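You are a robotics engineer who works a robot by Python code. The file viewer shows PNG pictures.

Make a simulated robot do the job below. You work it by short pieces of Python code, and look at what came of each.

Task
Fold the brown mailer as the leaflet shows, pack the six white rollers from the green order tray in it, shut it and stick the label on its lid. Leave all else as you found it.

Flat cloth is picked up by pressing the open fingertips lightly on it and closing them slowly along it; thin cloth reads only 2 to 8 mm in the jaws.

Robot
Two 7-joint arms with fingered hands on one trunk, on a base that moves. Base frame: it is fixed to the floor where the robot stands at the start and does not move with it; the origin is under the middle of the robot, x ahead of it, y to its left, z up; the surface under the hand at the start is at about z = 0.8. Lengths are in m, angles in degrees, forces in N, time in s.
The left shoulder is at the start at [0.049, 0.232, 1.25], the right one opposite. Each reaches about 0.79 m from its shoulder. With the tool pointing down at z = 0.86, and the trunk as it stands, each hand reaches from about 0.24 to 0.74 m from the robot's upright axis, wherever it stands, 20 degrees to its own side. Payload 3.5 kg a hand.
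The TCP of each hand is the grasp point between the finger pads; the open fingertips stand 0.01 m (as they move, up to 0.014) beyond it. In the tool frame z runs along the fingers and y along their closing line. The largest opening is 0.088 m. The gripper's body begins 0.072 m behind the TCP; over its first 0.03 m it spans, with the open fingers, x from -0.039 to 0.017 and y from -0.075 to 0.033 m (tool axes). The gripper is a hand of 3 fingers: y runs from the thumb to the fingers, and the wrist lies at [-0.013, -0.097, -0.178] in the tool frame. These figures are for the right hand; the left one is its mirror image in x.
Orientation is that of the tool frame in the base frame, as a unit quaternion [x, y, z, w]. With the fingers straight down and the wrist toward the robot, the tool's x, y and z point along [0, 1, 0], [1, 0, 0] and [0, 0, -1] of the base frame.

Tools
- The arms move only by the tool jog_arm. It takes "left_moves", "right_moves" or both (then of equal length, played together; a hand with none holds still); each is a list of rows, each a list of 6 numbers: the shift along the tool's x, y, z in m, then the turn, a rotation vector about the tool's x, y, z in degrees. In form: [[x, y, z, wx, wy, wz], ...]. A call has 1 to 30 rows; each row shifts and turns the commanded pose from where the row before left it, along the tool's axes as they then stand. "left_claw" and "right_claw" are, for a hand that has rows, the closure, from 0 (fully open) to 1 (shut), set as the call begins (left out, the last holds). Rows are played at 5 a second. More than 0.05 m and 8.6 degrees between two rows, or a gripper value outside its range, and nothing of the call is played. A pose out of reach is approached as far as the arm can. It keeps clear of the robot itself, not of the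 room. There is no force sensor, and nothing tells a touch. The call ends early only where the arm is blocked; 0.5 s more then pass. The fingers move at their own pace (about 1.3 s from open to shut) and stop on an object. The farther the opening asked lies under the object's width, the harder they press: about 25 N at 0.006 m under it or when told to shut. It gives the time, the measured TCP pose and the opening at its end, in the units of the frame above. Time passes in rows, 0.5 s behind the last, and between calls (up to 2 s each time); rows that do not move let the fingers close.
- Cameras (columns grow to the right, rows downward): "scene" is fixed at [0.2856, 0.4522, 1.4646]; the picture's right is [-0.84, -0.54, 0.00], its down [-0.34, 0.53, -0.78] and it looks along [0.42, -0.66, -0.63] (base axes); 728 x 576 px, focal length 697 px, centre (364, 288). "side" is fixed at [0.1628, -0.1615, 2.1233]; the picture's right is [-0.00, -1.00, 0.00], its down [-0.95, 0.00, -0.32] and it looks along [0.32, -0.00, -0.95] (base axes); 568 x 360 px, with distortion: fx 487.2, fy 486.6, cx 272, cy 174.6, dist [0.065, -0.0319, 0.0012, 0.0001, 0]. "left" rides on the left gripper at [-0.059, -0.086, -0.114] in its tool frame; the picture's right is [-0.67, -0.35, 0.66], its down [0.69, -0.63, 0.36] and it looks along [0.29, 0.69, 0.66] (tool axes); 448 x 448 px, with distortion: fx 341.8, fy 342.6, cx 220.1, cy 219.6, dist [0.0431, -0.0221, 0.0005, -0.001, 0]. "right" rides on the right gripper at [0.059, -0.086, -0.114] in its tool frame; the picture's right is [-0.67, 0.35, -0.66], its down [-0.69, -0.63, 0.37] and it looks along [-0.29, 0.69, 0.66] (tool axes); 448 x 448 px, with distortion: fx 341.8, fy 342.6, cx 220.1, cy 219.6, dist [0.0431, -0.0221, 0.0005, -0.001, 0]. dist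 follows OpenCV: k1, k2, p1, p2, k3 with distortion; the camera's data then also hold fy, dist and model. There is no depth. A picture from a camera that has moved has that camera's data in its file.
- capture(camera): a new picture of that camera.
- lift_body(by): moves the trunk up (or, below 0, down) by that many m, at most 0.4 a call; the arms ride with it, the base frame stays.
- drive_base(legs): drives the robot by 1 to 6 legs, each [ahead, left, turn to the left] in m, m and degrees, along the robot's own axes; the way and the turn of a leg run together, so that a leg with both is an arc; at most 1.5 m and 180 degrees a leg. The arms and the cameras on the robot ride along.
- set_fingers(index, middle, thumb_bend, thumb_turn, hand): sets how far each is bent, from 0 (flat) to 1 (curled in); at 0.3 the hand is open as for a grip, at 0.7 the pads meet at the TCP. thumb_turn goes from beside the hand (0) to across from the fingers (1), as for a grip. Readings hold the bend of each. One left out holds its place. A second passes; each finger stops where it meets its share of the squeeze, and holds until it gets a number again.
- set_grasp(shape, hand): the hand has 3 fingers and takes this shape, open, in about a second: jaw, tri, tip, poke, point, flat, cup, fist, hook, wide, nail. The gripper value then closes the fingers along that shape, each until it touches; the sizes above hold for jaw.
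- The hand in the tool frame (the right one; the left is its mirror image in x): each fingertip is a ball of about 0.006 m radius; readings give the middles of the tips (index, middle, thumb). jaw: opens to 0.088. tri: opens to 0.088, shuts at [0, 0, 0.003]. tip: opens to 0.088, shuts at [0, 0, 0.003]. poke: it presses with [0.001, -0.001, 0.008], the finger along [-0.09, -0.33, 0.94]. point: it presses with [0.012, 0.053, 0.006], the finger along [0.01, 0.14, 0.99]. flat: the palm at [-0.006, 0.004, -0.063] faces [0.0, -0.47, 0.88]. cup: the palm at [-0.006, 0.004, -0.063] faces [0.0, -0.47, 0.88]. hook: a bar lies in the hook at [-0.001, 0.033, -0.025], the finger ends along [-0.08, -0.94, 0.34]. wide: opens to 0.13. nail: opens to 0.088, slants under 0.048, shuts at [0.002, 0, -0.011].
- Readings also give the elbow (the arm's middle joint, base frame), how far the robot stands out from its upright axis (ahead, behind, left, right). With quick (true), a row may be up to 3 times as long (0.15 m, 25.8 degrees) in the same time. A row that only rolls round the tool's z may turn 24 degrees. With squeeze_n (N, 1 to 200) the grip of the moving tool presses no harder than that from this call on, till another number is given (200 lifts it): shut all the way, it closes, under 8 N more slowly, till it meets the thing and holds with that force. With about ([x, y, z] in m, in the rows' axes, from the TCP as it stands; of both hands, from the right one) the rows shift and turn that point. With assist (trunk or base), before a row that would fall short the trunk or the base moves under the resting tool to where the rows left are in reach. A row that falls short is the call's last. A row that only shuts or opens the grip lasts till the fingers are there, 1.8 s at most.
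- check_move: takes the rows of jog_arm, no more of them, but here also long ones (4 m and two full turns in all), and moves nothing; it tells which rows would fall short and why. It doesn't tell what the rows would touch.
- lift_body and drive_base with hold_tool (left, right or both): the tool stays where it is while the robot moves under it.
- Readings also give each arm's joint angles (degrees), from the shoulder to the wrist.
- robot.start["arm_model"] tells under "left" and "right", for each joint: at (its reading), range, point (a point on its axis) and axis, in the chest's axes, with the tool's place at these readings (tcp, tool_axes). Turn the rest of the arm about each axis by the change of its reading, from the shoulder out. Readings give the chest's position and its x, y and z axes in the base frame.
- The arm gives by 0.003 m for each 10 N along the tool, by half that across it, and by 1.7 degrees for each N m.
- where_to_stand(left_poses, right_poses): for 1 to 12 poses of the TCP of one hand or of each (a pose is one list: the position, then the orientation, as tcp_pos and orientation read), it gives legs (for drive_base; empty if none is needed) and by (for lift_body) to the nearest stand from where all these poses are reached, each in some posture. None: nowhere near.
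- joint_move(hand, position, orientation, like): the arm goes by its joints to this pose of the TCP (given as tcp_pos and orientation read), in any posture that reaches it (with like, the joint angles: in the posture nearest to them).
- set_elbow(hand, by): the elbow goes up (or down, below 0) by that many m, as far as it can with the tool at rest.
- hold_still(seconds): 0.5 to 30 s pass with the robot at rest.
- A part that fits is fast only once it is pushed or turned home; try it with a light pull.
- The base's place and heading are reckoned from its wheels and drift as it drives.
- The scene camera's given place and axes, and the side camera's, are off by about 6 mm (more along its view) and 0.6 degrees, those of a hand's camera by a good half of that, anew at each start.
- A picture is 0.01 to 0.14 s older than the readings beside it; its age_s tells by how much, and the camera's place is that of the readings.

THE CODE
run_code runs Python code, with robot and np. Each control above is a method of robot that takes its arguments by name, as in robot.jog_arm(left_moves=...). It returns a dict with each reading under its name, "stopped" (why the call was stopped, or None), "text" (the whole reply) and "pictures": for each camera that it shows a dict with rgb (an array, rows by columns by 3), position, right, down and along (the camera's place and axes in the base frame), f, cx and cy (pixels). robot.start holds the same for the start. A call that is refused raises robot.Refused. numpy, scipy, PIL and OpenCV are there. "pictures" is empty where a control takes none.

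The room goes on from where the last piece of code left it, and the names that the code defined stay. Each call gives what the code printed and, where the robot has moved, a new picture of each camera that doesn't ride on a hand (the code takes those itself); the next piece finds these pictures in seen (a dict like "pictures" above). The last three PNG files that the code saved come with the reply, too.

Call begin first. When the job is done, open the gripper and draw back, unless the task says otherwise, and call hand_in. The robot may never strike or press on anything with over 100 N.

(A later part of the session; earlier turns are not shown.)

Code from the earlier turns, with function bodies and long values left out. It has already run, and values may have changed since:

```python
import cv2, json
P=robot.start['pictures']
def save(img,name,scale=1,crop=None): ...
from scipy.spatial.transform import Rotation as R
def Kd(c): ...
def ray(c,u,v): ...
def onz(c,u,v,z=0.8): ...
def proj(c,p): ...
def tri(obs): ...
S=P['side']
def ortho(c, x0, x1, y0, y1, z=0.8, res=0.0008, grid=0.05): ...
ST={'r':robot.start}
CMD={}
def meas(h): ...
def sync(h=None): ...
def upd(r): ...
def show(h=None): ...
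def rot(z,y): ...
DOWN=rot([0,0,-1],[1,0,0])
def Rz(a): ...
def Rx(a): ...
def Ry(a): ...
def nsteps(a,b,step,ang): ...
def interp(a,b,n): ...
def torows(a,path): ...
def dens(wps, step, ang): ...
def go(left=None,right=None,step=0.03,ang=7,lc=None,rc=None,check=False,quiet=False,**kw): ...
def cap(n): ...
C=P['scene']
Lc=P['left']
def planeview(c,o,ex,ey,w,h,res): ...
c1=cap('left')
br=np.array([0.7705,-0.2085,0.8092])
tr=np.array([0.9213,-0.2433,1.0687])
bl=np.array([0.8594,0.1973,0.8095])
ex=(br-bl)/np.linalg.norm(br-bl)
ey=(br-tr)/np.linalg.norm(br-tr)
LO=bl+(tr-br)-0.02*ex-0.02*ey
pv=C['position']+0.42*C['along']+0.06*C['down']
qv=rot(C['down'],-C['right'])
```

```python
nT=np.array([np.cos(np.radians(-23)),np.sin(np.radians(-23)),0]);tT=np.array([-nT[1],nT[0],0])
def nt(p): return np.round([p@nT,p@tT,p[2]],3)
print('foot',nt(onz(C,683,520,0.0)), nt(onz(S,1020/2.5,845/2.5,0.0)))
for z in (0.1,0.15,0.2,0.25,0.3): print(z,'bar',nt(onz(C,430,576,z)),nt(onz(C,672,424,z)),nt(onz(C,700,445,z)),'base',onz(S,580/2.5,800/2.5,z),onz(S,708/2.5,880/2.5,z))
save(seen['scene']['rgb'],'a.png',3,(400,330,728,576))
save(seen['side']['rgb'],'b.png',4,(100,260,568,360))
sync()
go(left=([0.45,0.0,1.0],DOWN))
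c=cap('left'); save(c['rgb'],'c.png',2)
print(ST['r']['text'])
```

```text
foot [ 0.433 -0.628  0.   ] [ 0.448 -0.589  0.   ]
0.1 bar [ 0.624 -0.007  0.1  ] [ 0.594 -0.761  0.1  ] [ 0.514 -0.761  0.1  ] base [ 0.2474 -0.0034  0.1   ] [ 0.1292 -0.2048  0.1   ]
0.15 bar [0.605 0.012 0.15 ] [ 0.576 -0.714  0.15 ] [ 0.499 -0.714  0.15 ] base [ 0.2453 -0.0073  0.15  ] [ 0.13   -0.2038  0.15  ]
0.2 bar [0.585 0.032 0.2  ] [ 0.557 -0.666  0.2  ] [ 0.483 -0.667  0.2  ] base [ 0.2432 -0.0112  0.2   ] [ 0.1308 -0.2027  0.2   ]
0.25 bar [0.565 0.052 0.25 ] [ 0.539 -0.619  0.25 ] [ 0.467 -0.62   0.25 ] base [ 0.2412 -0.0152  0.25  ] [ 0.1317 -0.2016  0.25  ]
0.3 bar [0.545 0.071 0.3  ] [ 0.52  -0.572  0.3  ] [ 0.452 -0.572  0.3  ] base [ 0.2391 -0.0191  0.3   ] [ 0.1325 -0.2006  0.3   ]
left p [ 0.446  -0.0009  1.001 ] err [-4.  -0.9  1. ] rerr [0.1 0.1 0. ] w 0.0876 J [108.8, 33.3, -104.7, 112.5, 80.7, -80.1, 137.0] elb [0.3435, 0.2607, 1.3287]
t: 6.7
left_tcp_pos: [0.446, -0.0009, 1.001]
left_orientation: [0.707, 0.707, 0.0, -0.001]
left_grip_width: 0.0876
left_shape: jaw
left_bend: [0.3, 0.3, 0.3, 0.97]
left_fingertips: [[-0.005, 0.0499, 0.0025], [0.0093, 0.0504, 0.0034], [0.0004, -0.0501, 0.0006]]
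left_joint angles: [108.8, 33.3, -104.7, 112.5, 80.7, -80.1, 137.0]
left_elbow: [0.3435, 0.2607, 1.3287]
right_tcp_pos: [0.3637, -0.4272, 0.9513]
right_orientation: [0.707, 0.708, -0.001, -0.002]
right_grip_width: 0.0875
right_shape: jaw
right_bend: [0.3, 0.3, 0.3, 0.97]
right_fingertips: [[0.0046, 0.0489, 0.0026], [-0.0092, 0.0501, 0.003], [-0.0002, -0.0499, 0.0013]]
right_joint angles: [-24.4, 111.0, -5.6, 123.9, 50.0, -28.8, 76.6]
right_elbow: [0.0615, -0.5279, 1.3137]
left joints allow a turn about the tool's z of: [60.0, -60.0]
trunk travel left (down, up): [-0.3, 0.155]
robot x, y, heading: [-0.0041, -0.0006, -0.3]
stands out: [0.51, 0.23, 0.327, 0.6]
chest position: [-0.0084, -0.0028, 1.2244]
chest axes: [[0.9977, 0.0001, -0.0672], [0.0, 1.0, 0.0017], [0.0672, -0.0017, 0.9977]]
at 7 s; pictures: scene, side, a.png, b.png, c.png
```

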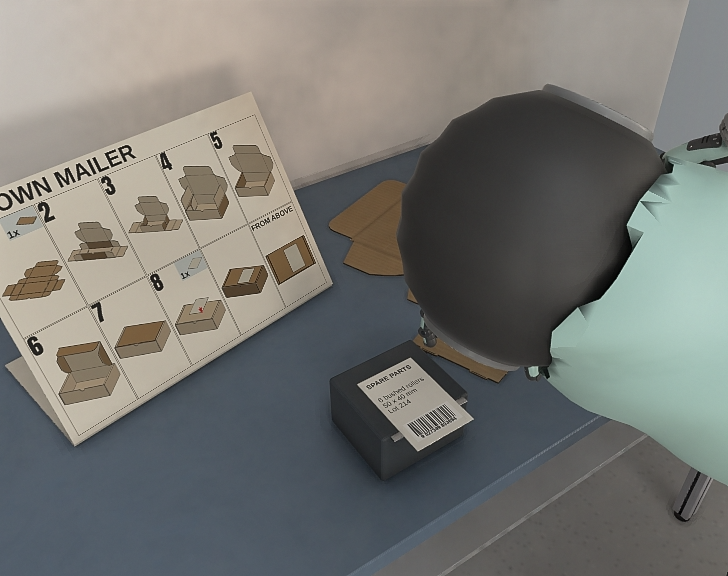

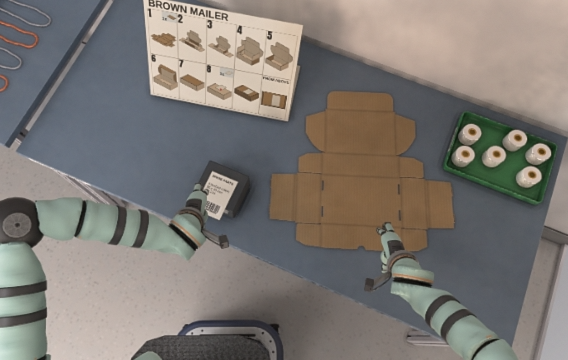

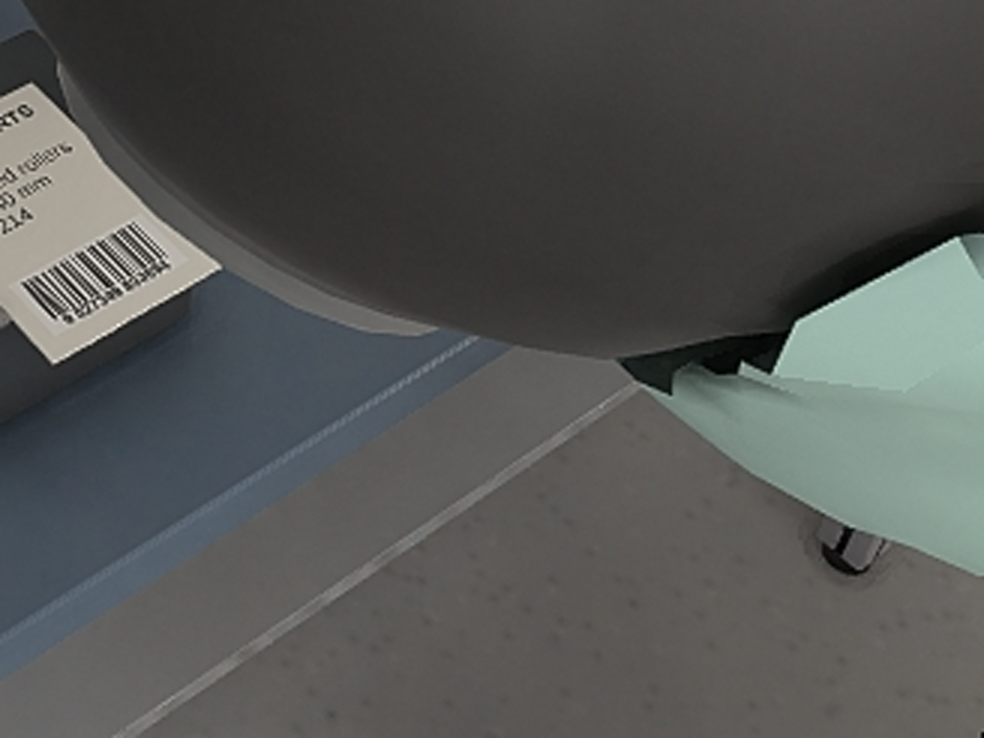

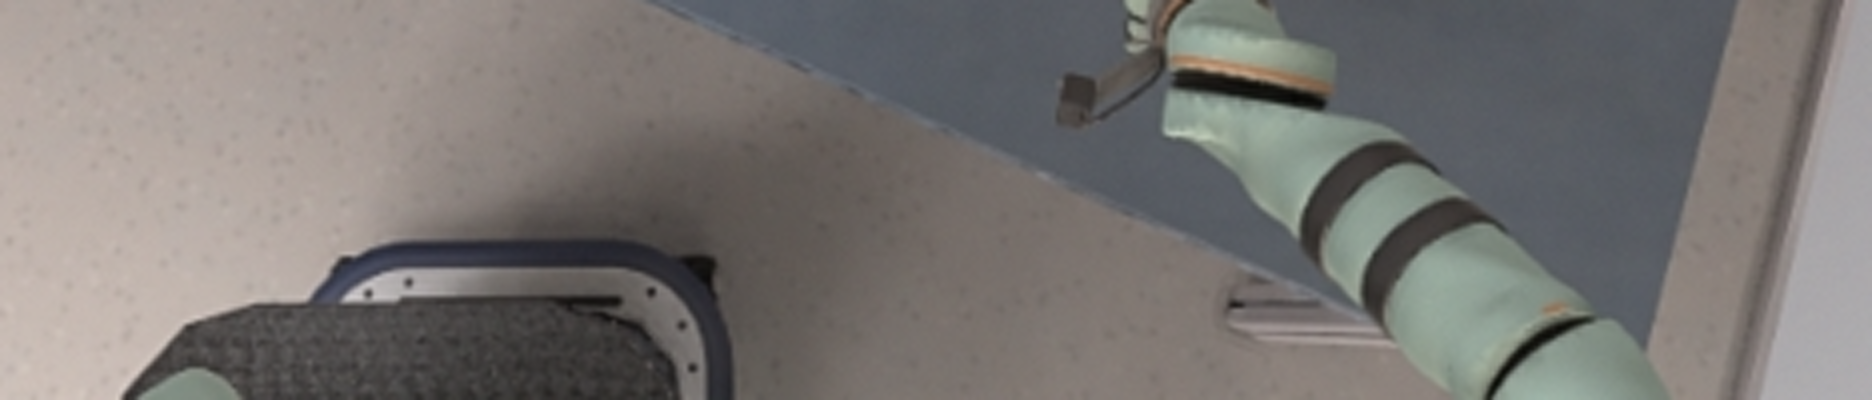

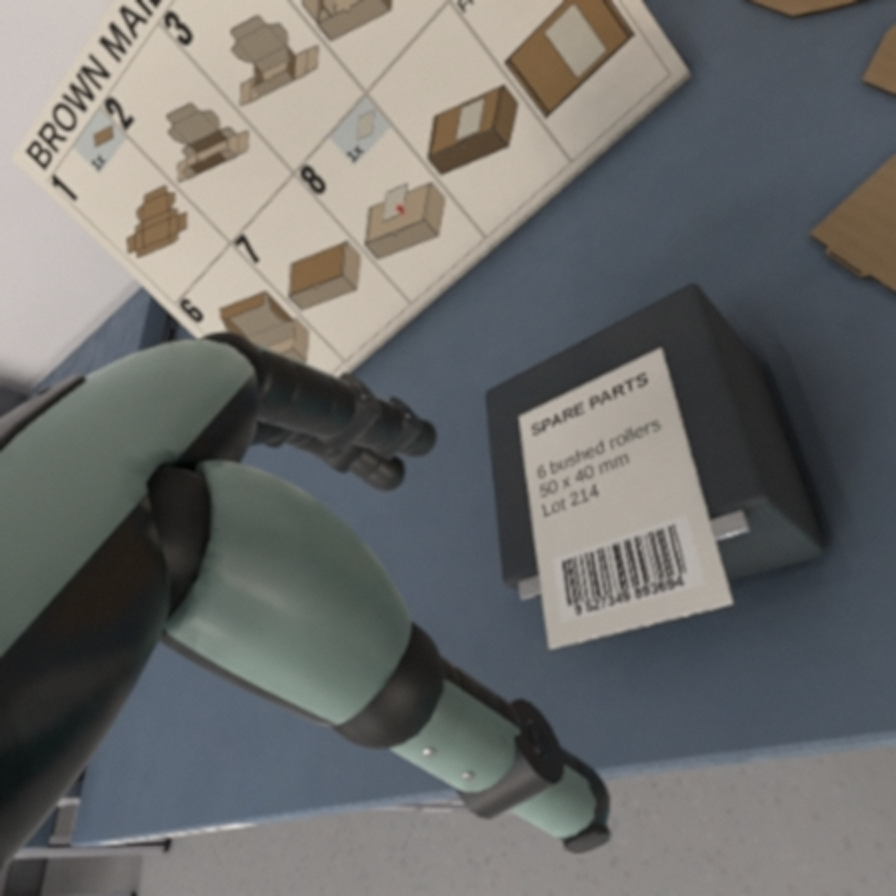

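```python
for u,v in [(1385,750),(1400,630),(1362,880),(1365,590)]: print(nt(onz(S,u/2.5,v/2.5,0)))
for u,v in [(1158,280),(1393,362),(1352,510),(1108,422)]: print('tray',nt(onz(S,u/2.5,v/2.5,0.83)))
r=upd(robot.hold_still(seconds=1)); show('left')
for d in ([0.02,0,0],[-0.02,0,0],[0,0.02,0],[0,-0.02,0],[0,0,0.02],[0,0,-0.02],[0,0,0]):
    go(left=(CMD['left'][0]+d,None))
print(r['text'])
```

```text
[ 0.831 -1.096  0.   ]
[ 1.04  -1.077  0.   ]
[ 0.615 -1.104  0.   ]
[ 1.086 -1.008  0.   ]
tray [ 1.015 -0.35   0.83 ]
tray [ 1.015 -0.618  0.83 ]
tray [ 0.827 -0.616  0.83 ]
tray [ 0.823 -0.348  0.83 ]
left p [ 0.4463 -0.0007  1.001 ] err [-3.7 -0.7  1. ] rerr [0.1 0.1 0.2] w 0.0876 J [108.8, 33.3, -104.7, 112.4, 80.8, -80.1, 136.9] elb [0.3435, 0.2607, 1.3287]
left p [0.4691 0.0019 1.0015] err [-0.9  1.9  1.5] rerr [-0.   0.2  0.2] w 0.0876 J [108.3, 33.4, -105.2, 108.3, 80.4, -77.0, 132.2] elb [0.3396, 0.2636, 1.3304]
left p [0.449  0.0016 0.9995] err [-1.   1.6 -0.5] rerr [-0.  -0.   0.2] w 0.0876 J [109.1, 33.3, -105.5, 112.2, 80.2, -79.1, 136.7] elb [0.3393, 0.258, 1.3291]
left p [0.4488 0.0223 0.9993] err [-1.2  2.3 -0.7] rerr [0.1 0.1 0. ] w 0.0876 J [108.5, 36.9, -106.3, 115.0, 78.4, -78.4, 136.1] elb [0.3393, 0.2811, 1.3319]
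left p [0.447  0.0031 0.9997] err [-3.   3.1 -0.3] rerr [0.1 0.1 0.2] w 0.0876 J [109.0, 33.6, -105.5, 112.7, 80.2, -79.3, 136.9] elb [0.3397, 0.2644, 1.3296]
left p [0.4472 0.0023 1.0196] err [-2.8  2.3 -0.4] rerr [0.1 0.1 0.2] w 0.0876 J [111.2, 34.9, -104.3, 113.4, 83.2, -79.7, 135.4] elb [0.3347, 0.2664, 1.3441]
left p [0.4468 0.0047 1.0009] err [-3.2  4.7  0.9] rerr [0.2 0.2 0.2] w 0.0876 J [109.0, 33.8, -105.3, 112.8, 80.3, -79.5, 136.8] elb [0.338, 0.2611, 1.3317]
left p [0.4464 0.0047 1.0014] err [-3.6  4.7  1.4] rerr [0.1 0.1 0.2] w 0.0876 J [109.0, 33.8, -105.3, 112.9, 80.3, -79.5, 136.9] elb [0.338, 0.2611, 1.3317]
t: 7.7
left_tcp_pos: [0.4463, -0.0007, 1.001]
left_orientation: [0.706, 0.708, 0.0, -0.001]
left_grip_width: 0.0876
left_shape: jaw
left_bend: [0.3, 0.3, 0.3, 0.97]
left_fingertips: [[-0.005, 0.0499, 0.0025], [0.0093, 0.0504, 0.0034], [0.0004, -0.0501, 0.0006]]
left_joint angles: [108.8, 33.3, -104.7, 112.4, 80.8, -80.1, 136.9]
left_elbow: [0.3435, 0.2607, 1.3287]
right_tcp_pos: [0.3638, -0.4271, 0.9513]
right_orientation: [0.707, 0.708, -0.001, -0.002]
right_grip_width: 0.0875
right_shape: jaw
right_bend: [0.3, 0.3, 0.3, 0.97]
right_fingertips: [[0.0046, 0.0489, 0.0026], [-0.0092, 0.0501, 0.003], [-0.0002, -0.0499, 0.0013]]
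right_joint angles: [-24.4, 111.0, -5.6, 123.9, 50.0, -28.7, 76.6]
right_elbow: [0.0615, -0.5279, 1.3137]
trunk travel left (down, up): [-0.3, 0.155]
robot x, y, heading: [-0.0041, -0.0006, -0.3]
stands out: [0.511, 0.23, 0.327, 0.6]
chest position: [-0.0083, -0.0026, 1.2244]
chest axes: [[0.9977, 0.0001, -0.0673], [0.0, 1.0, 0.0016], [0.0673, -0.0016, 0.9977]]
at 12 s; pictures: scene, side
```

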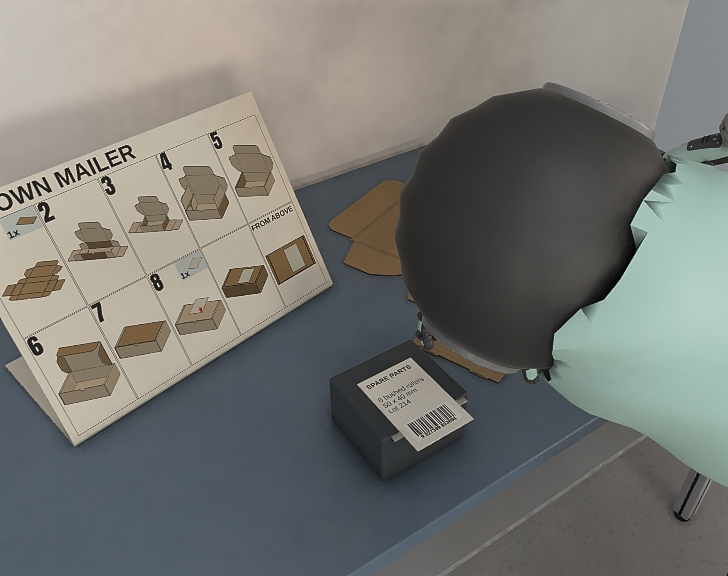

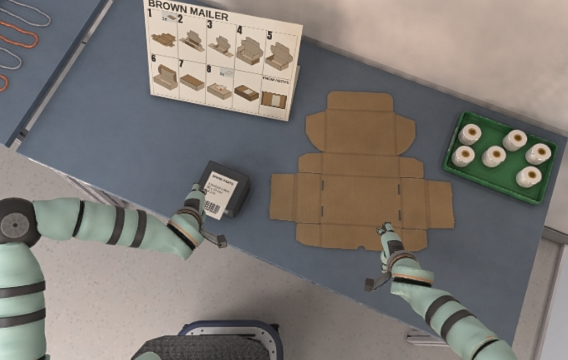

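```python
r=upd(robot.drive_base(legs=[[0,-0.23,0],[0.04,-0.008,-22.7]])); print(r['text']); sync()
```

```text
t: 15.7
left_tcp_pos: [0.4486, -0.4083, 1.0016]
left_orientation: [0.832, 0.555, 0.001, -0.001]
left_grip_width: 0.0876
left_shape: jaw
left_bend: [0.3, 0.3, 0.3, 0.97]
left_fingertips: [[-0.005, 0.0499, 0.0025], [0.0093, 0.0504, 0.0034], [0.0004, -0.0501, 0.0006]]
left_joint angles: [109.0, 33.7, -105.3, 112.8, 80.4, -79.5, 136.9]
left_elbow: [0.4475, -0.1292, 1.3319]
right_tcp_pos: [0.2067, -0.7757, 0.9521]
right_orientation: [0.832, 0.554, 0.0, -0.002]
right_grip_width: 0.0875
right_shape: jaw
right_bend: [0.3, 0.3, 0.3, 0.97]
right_fingertips: [[0.0046, 0.0489, 0.0026], [-0.0092, 0.0501, 0.003], [-0.0002, -0.0499, 0.0013]]
right_joint angles: [-24.3, 110.5, -5.5, 123.8, 50.5, -29.0, 76.0]
right_elbow: [-0.1118, -0.749, 1.313]
trunk travel left (down, up): [-0.3, 0.155]
robot x, y, heading: [0.0282, -0.2419, -22.9]
stands out: [0.511, 0.253, 0.329, 0.601]
chest position: [0.0281, -0.2392, 1.2238]
chest axes: [[0.9207, -0.3845, -0.0674], [0.3855, 0.9227, 0.0018], [0.0615, -0.0276, 0.9977]]
at 16 s; pictures: scene, side
```

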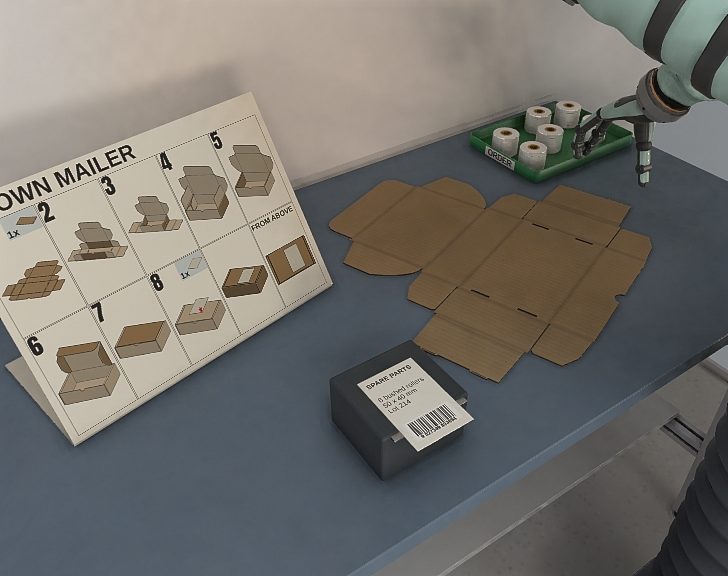

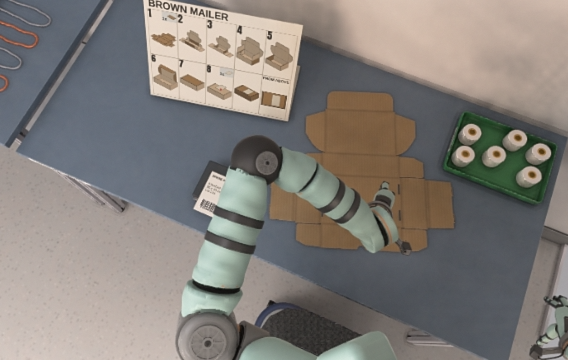

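```python
RT=Rz(23)   # base -> table axes
def meas(h):
    r=ST['r']; return RT.apply(np.array(r[h+'_tcp_pos'],float)),RT*R.from_quat(r[h+'_orientation'])
def camT(c):
    d=dict(c)
    for k in ('position','right','down','along'): d[k]=RT.apply(np.array(c[k],float))
    return d
def cap(n):
    r=robot.capture(camera=n); return camT(r['pictures'][n])
def tips(h):
    p,q=meas(h); return p+q.apply(np.array(ST['r'][h+'_fingertips']))
def show(h=None):
    r=ST['r']
    for k in ([h] if h else ['left','right']):
        p,q=meas(k); cp,cq=CMD[k]
        print(k,'p',p,'err',np.round((p-cp)*1000,1),'rerr',np.round(np.degrees((q*cq.inv()).as_rotvec()),1),'w',r[k+'_grip_width'],'b',r[k+'_bend'],'J',np.round(r[k+'_joint angles']).astype(int),'elb',np.round(RT.apply(r[k+'_elbow']),2))
sync(); show()
C=camT(P['scene']); S=camT(P['side'])
pv=C['position']+0.42*C['along']+0.05*C['down']
qv=rot(C['down'],-C['right'])
print(pv,qv.as_matrix())
go(left=[([0.5,0.1,1.08],DOWN),(pv,qv)],check=True)
```

```text
left p [ 0.5725 -0.2006  1.0016] err [0. 0. 0.] rerr [0. 0. 0.] w 0.0876 b [0.3, 0.3, 0.3, 0.97] J [ 109   34 -105  113   80  -80  137] elb [0.46 0.06 1.33]
right p [ 0.4934 -0.6333  0.9521] err [0. 0. 0.] rerr [0. 0. 0.] w 0.0875 b [0.3, 0.3, 0.3, 0.97] J [-24 110  -6 124  50 -29  76] elb [ 0.19 -0.73  1.31]
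[0.3299 0.3603 1.1622] [[-0.6416  0.5666 -0.517 ]
 [ 0.4412  0.824   0.3555]
 [ 0.6274 -0.     -0.7787]]
every row is in reach
left fingertips at the last pose, as now bent (base frame): [[0.487, 0.227, 1.155], [0.482, 0.237, 1.163], [0.402, 0.177, 1.159]]
at 16 s; pictures: scene, side
```

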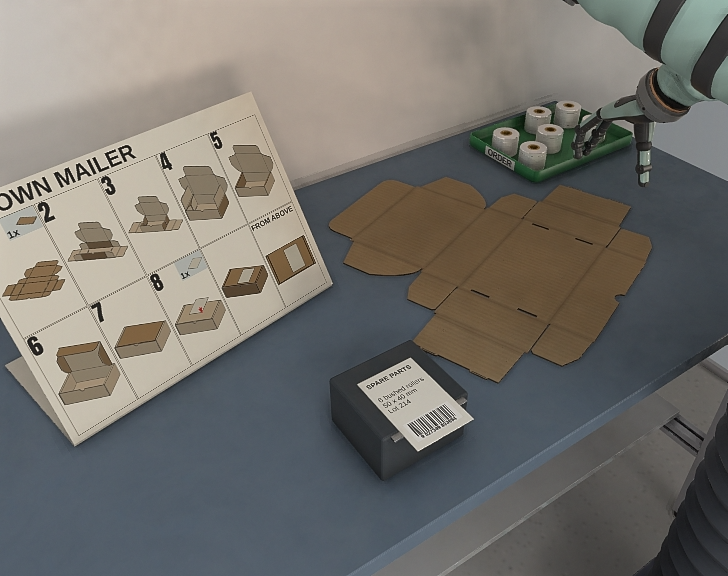

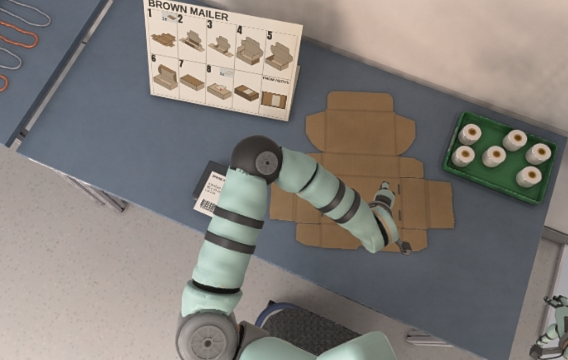

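```python
go(left=[([0.5,0.1,1.08],DOWN),(pv,qv)])
def handview(c,h,res=0.0004,y=(-0.16,0.12),z=(-0.22,0.04),x=0):
    p,q=meas(h);M=q.as_matrix()
    o=p+M[:,1]*y[1]+M[:,2]*z[0]+M[:,0]*x
    im=planeview(c,o,-M[:,1],M[:,2],y[1]-y[0],z[1]-z[0],res)
    for yy in np.arange(np.ceil(y[0]/0.02),y[1]/0.02)*0.02:
        for zz in np.arange(np.ceil(z[0]/0.02),z[1]/0.02)*0.02:
            cv2.circle(im,(int((y[1]-yy)/res),int((zz-z[0])/res)),3 if abs(yy)+abs(zz)<1e-6 else 1,(255,255,0),-1)
    for t in ST['r'][h+'_fingertips']:
        cv2.circle(im,(int((y[1]-t[1])/res),int((t[2]-z[0])/res)),int(0.006/res),(255,0,0),1)
    return im
ims=[handview(cap('scene'),'left')]
r=upd(robot.set_grasp(shape='nail',hand='left')); print(r['left_fingertips'],r['left_bend'])
ims.append(handview(cap('scene'),'left'))
save(np.hstack(ims),'a.png')
ims=[]
for cl in (0.5,0.75,1.0):
    go(left=[CMD['left']]*4,lc=cl); print(ST['r']['left_fingertips'])
    ims.append(handview(cap('scene'),'left',res=0.0003,y=(-0.08,0.08),z=(-0.12,0.03)))
save(np.hstack(ims),'b.png')
```

```text
left p [0.3315 0.3629 1.1628] err [1.6 2.5 0.6] rerr [ 0.   0.2 -0.3] w 0.0876 b [0.3, 0.3, 0.3, 0.97] J [ 108  132 -100  135  114 -145  112] elb [0.08 0.31 1.3 ]
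[[-0.0001, 0.0474, 0.0018], [0.0076, -0.0034, -0.0379], [0.0004, -0.0501, 0.0006]] [0.31, 0.92, 0.33, 0.97]
left p [0.3309 0.3611 1.1611] err [ 1.   0.8 -1.1] rerr [ 0.   0.2 -0.3] w 0.0436 b [0.57, 0.93, 0.38, 1.0] J [ 108  131  -99  135  114 -145  113] elb [0.08 0.31 1.3 ]
[[0.0006, 0.0285, -0.0107], [0.0073, -0.0029, -0.0394], [-0.0005, -0.0287, -0.0109]]
left p [0.331  0.361  1.1611] err [ 1.1  0.7 -1.1] rerr [ 0.   0.2 -0.3] w 0.0229 b [0.71, 0.93, 0.5, 1.0] J [ 108  131  -99  135  114 -145  113] elb [0.08 0.31 1.3 ]
[[-0.0018, 0.0165, -0.0111], [0.0085, -0.0038, -0.0401], [-0.0016, -0.0182, -0.0122]]
left p [0.331  0.361  1.1611] err [ 1.1  0.7 -1.1] rerr [ 0.   0.2 -0.3] w 0.0001 b [0.77, 0.98, 0.55, 1.0] J [ 108  131  -99  135  114 -145  113] elb [0.08 0.31 1.3 ]
[[-0.0031, 0.0021, -0.0112], [0.0069, -0.0027, -0.0463], [-0.0015, -0.0054, -0.0125]]
at 28 s; pictures: scene, side, a.png, b.png
```

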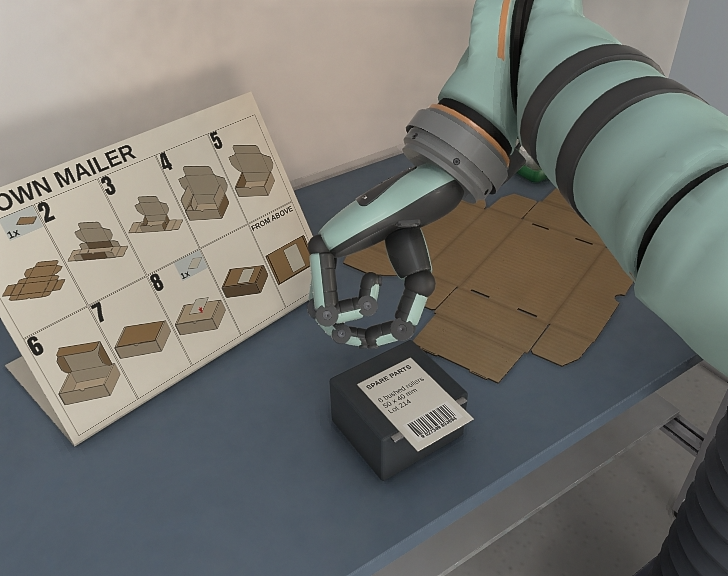

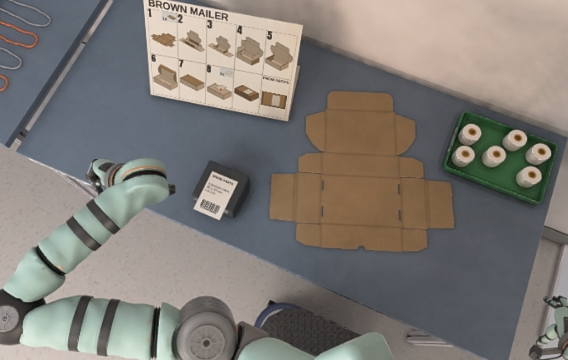

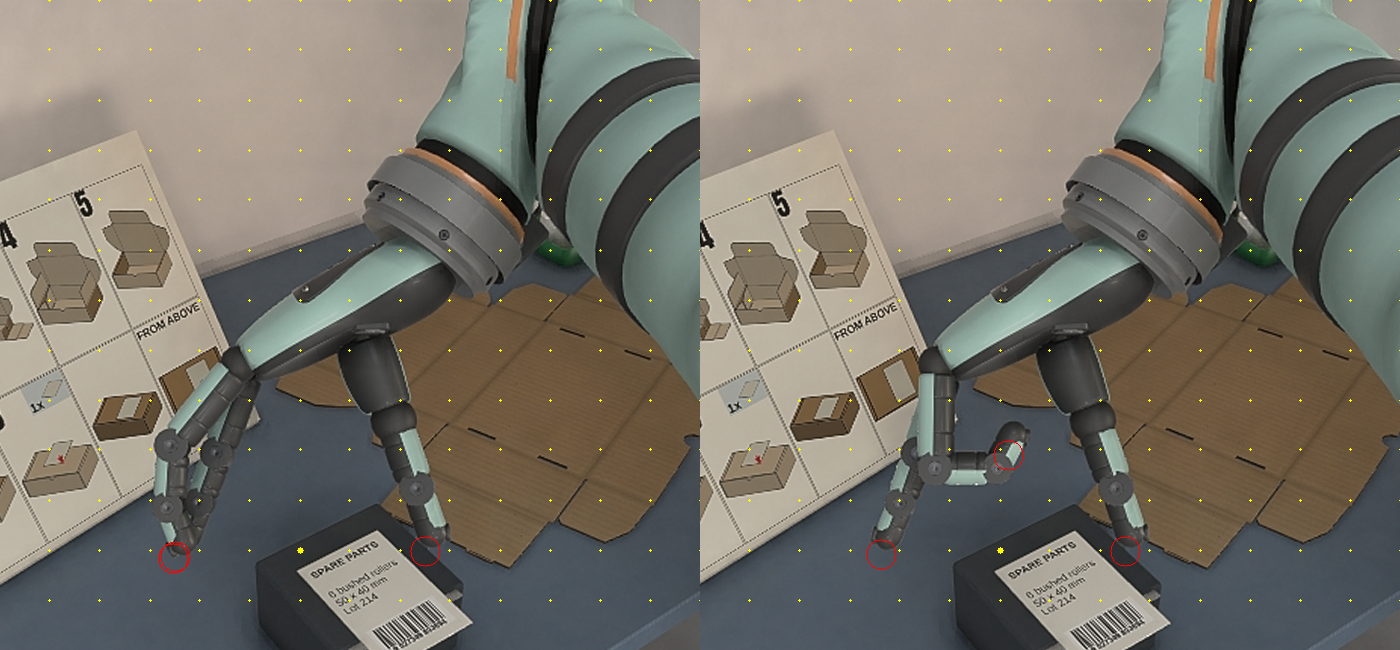

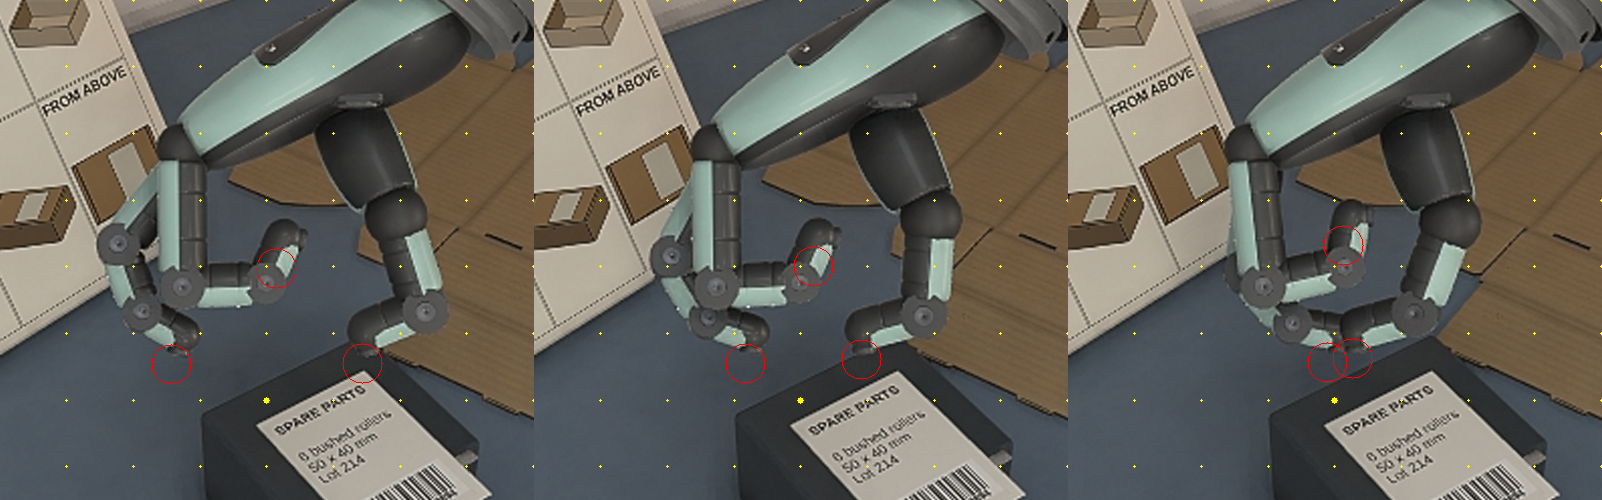

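```python
go(left=(C['position']+0.34*C['along']+0.05*C['down'],qv),lc=0.5)
c=cap('scene'); save(handview(c,'left',res=0.0001,y=(-0.06,0.06),z=(-0.06,0.01)),'a.png')
ims=[]
for sh in ('poke','point','flat','hook','wide','fist'):
    r=upd(robot.set_grasp(shape=sh,hand='left')); print(sh,r['left_fingertips'],r['left_bend'])
    ims.append(handview(cap('scene'),'left',res=0.0004,y=(-0.1,0.11),z=(-0.14,0.03)))
save(np.vstack([np.hstack(ims[:3]),np.hstack(ims[3:])]),'b.png')
r=upd(robot.set_grasp(shape='jaw',hand='left'))
ims=[]
for cl in (0.4,0.7,1.0):
    go(left=[CMD['left']]*4,lc=cl); print(ST['r']['left_fingertips'])
    ims.append(handview(cap('scene'),'left',res=0.0003,y=(-0.08,0.08),z=(-0.12,0.03)))
save(np.hstack(ims),'c.png')
```

```text
left p [0.2809 0.3943 1.2126] err [ 2.3 -1.3  0.3] rerr [-0.1  0.3  0.1] w 0.0446 b [0.56, 0.93, 0.38, 1.0] J [ 102  142  -85  132  113 -140   94] elb [0.03 0.28 1.3 ]
poke [[-0.0002, 0.0043, 0.0042], [0.008, -0.0014, -0.0337], [-0.0102, 0.0015, -0.0335]] [0.67, 0.89, 1.0, 0.93]
point [[-0.012, 0.0554, -0.0008], [0.0084, -0.007, -0.044], [-0.0162, 0.0288, -0.0227]] [0.27, 0.96, 0.96, 0.58]
flat [[-0.0102, 0.0776, -0.0163], [0.009, 0.0863, -0.0119], [-0.0351, 0.0478, -0.039]] [0.03, 0.03, 0.34, 0.19]
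hook [[-0.0071, 0.0275, -0.0125], [0.0094, 0.0316, -0.0066], [-0.0402, 0.0405, -0.0346]] [0.58, 0.51, 0.75, 0.18]
wide [[-0.0057, 0.0698, -0.0118], [0.0093, 0.0694, -0.0098], [-0.0051, -0.0671, -0.0093]] [0.13, 0.16, 0.0, 0.79]
fist [[-0.0037, -0.0044, -0.047], [0.0082, -0.0061, -0.0458], [-0.0186, 0.0175, -0.0173]] [0.98, 0.98, 0.88, 0.65]
left p [0.2811 0.3946 1.2125] err [ 2.5 -1.   0.2] rerr [-0.1  0.3  0.1] w 0.0521 b [0.46, 0.46, 0.47, 0.99] J [ 102  142  -85  132  113 -140   94] elb [0.03 0.28 1.3 ]
[[-0.0052, 0.032, 0.0028], [0.0095, 0.0321, 0.0044], [0.0005, -0.0333, 0.0023]]
left p [0.2811 0.3946 1.2125] err [ 2.5 -1.   0.2] rerr [-0.1  0.3  0.1] w 0.0253 b [0.58, 0.58, 0.6, 1.0] J [ 102  142  -85  132  113 -140   94] elb [0.03 0.28 1.3 ]
[[-0.0048, 0.0191, 0.003], [0.0087, 0.0184, 0.0029], [-0.0001, -0.0199, 0.0025]]
left p [0.2811 0.3946 1.2125] err [ 2.5 -1.   0.2] rerr [-0.1  0.3  0.1] w 0.0 b [0.72, 0.71, 0.7, 1.0] J [ 102  142  -85  132  113 -140   94] elb [0.03 0.28 1.3 ]
[[-0.005, -0.0033, 0.0014], [0.0089, 0.0033, 0.0034], [0.002, 0.0029, -0.0006]]
at 44 s; pictures: scene, side, a.png, b.png, c.png
```

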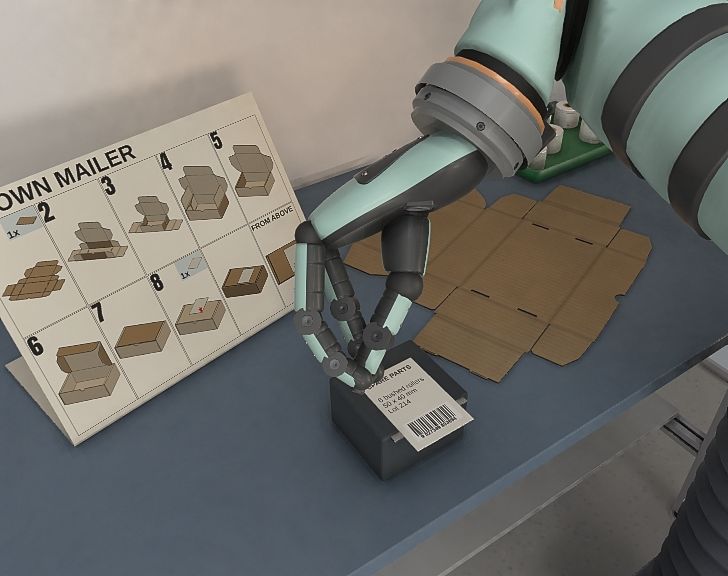

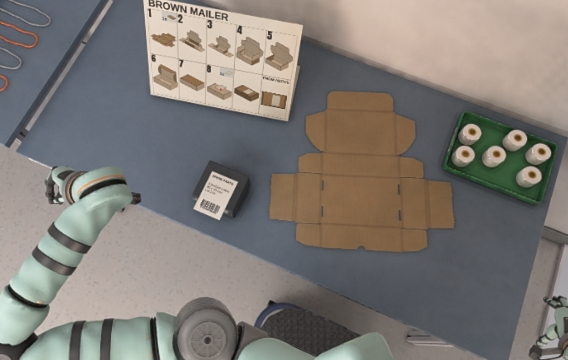

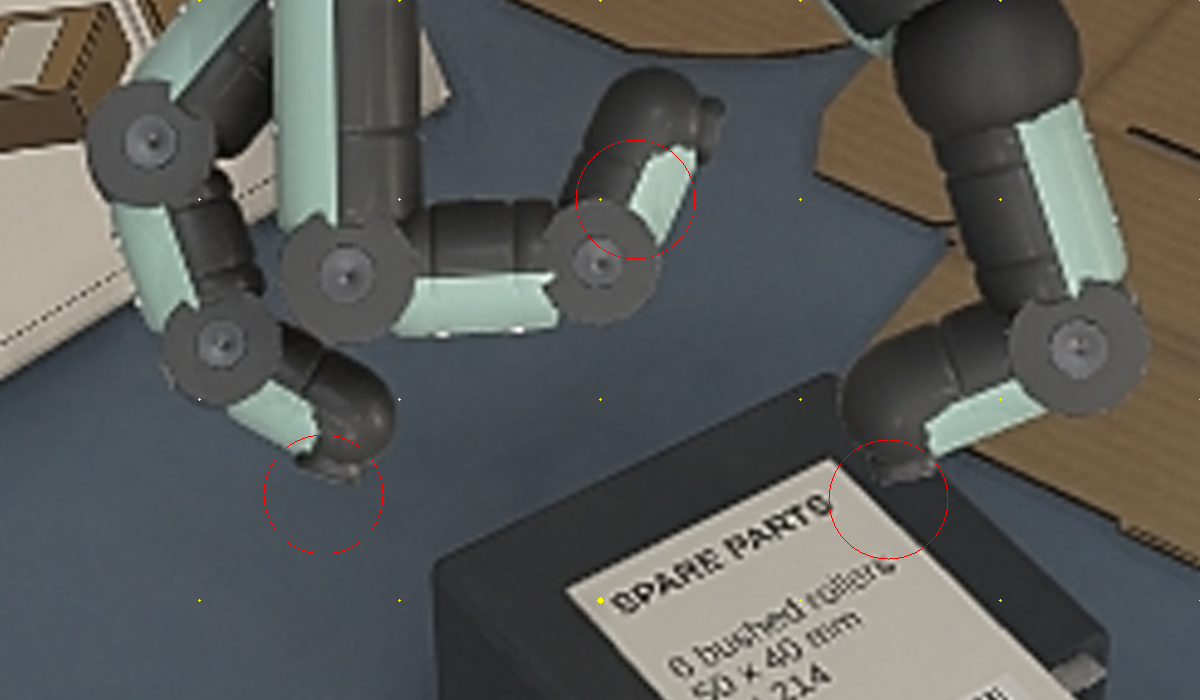

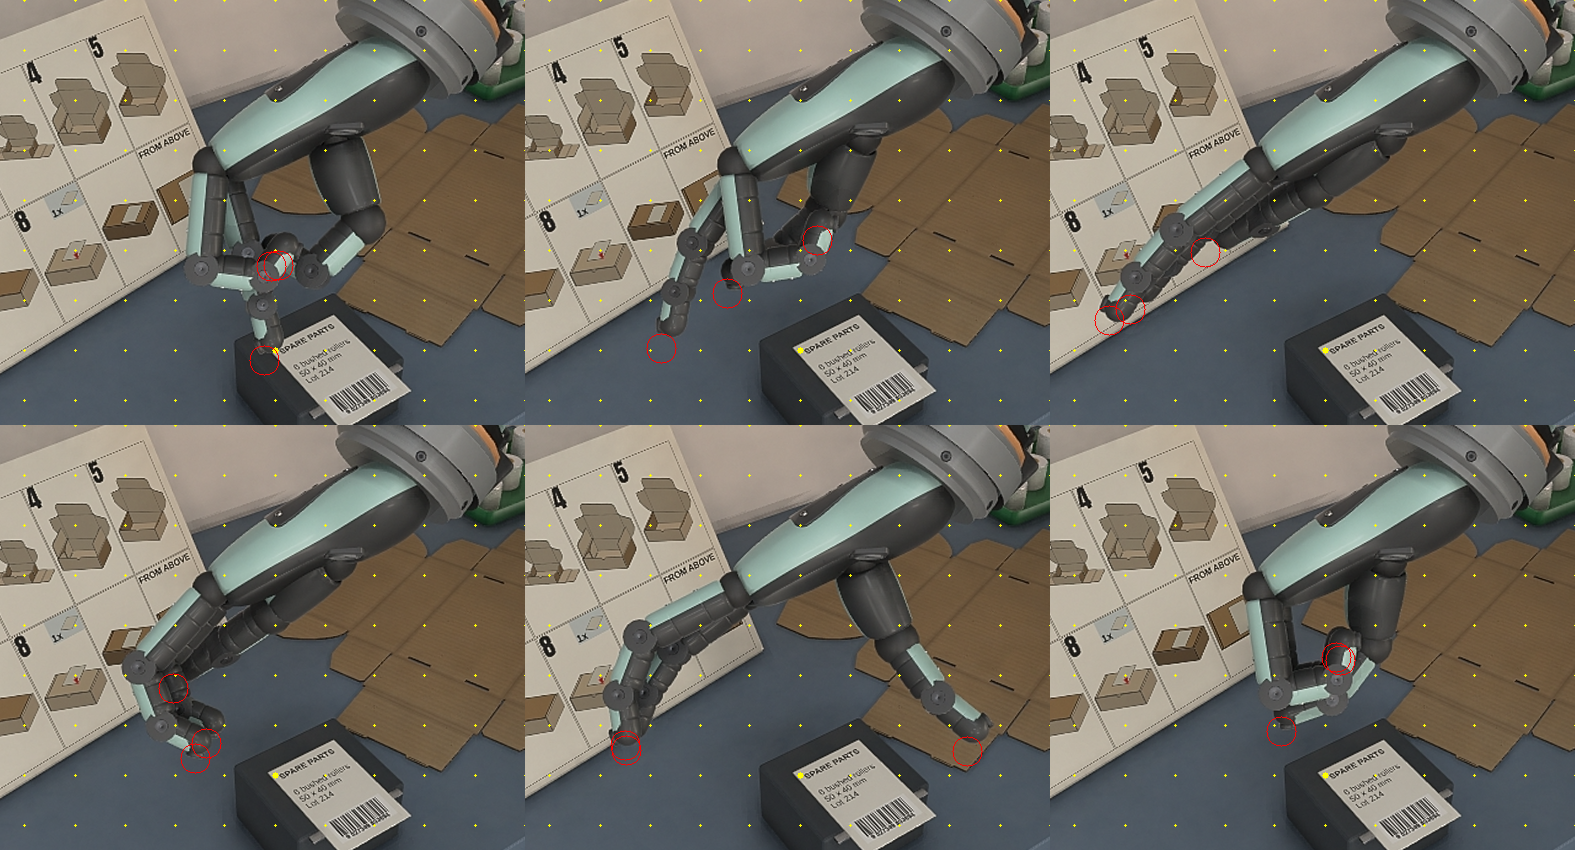

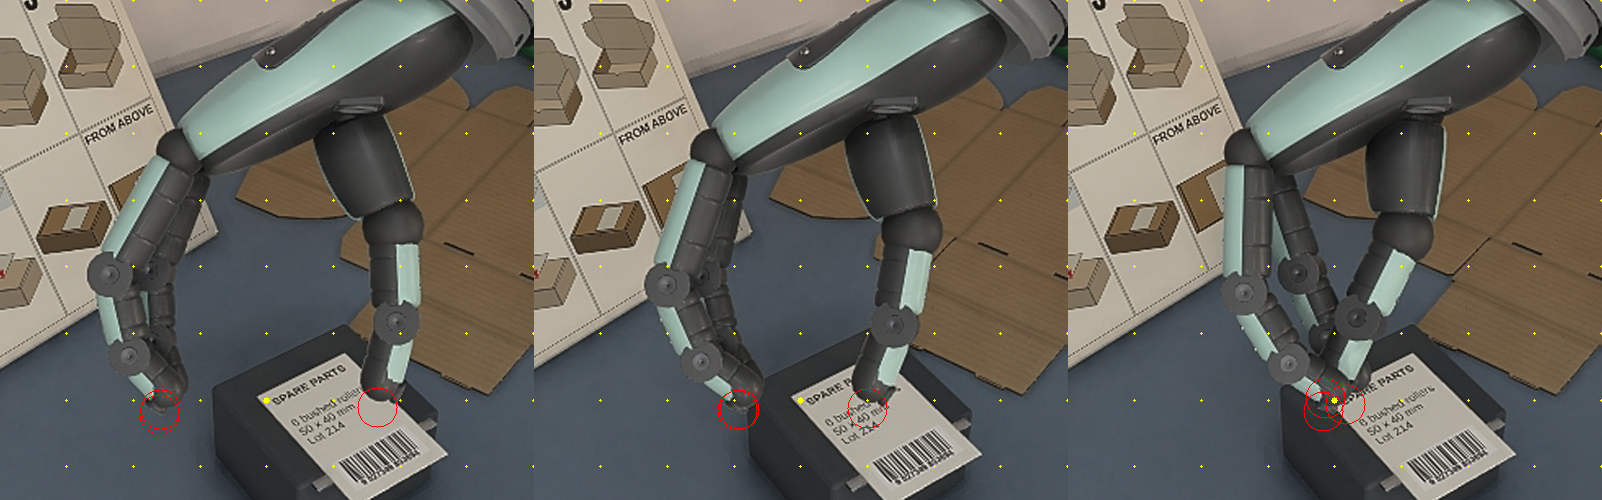

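```python
sync()
go(left=[(pv,qv),([0.5,0.1,1.08],DOWN),([0.52,-0.02,1.0],DOWN)],lc=0)
go(right=([0.50,-0.36,0.98],DOWN))
cl1=cap('left');cr1=cap('right')
save(np.hstack([cl1['rgb'],cr1['rgb']]),'a.png',1.8)
save(ortho(cap('side'),0.36,1.1,-0.68,0.3,res=0.0008),'b.png')
```

```text
left p [ 0.5187 -0.0169  1.    ] err [-1.3  3.1  0. ] rerr [-0.1 -0.3 -0.2] w 0.0817 b [0.31, 0.3, 0.34, 0.97] J [  45   63  -45  140   75 -110  110] elb [0.34 0.27 1.14]
right p [ 0.4991 -0.3613  0.982 ] err [-0.9 -1.3  2. ] rerr [0.  0.3 0.3] w 0.0875 b [0.3, 0.3, 0.3, 0.97] J [  42   53  -47  142   75 -125  119] elb [ 0.35 -0.65  1.09]
at 56 s; pictures: scene, side, a.png, b.png
```

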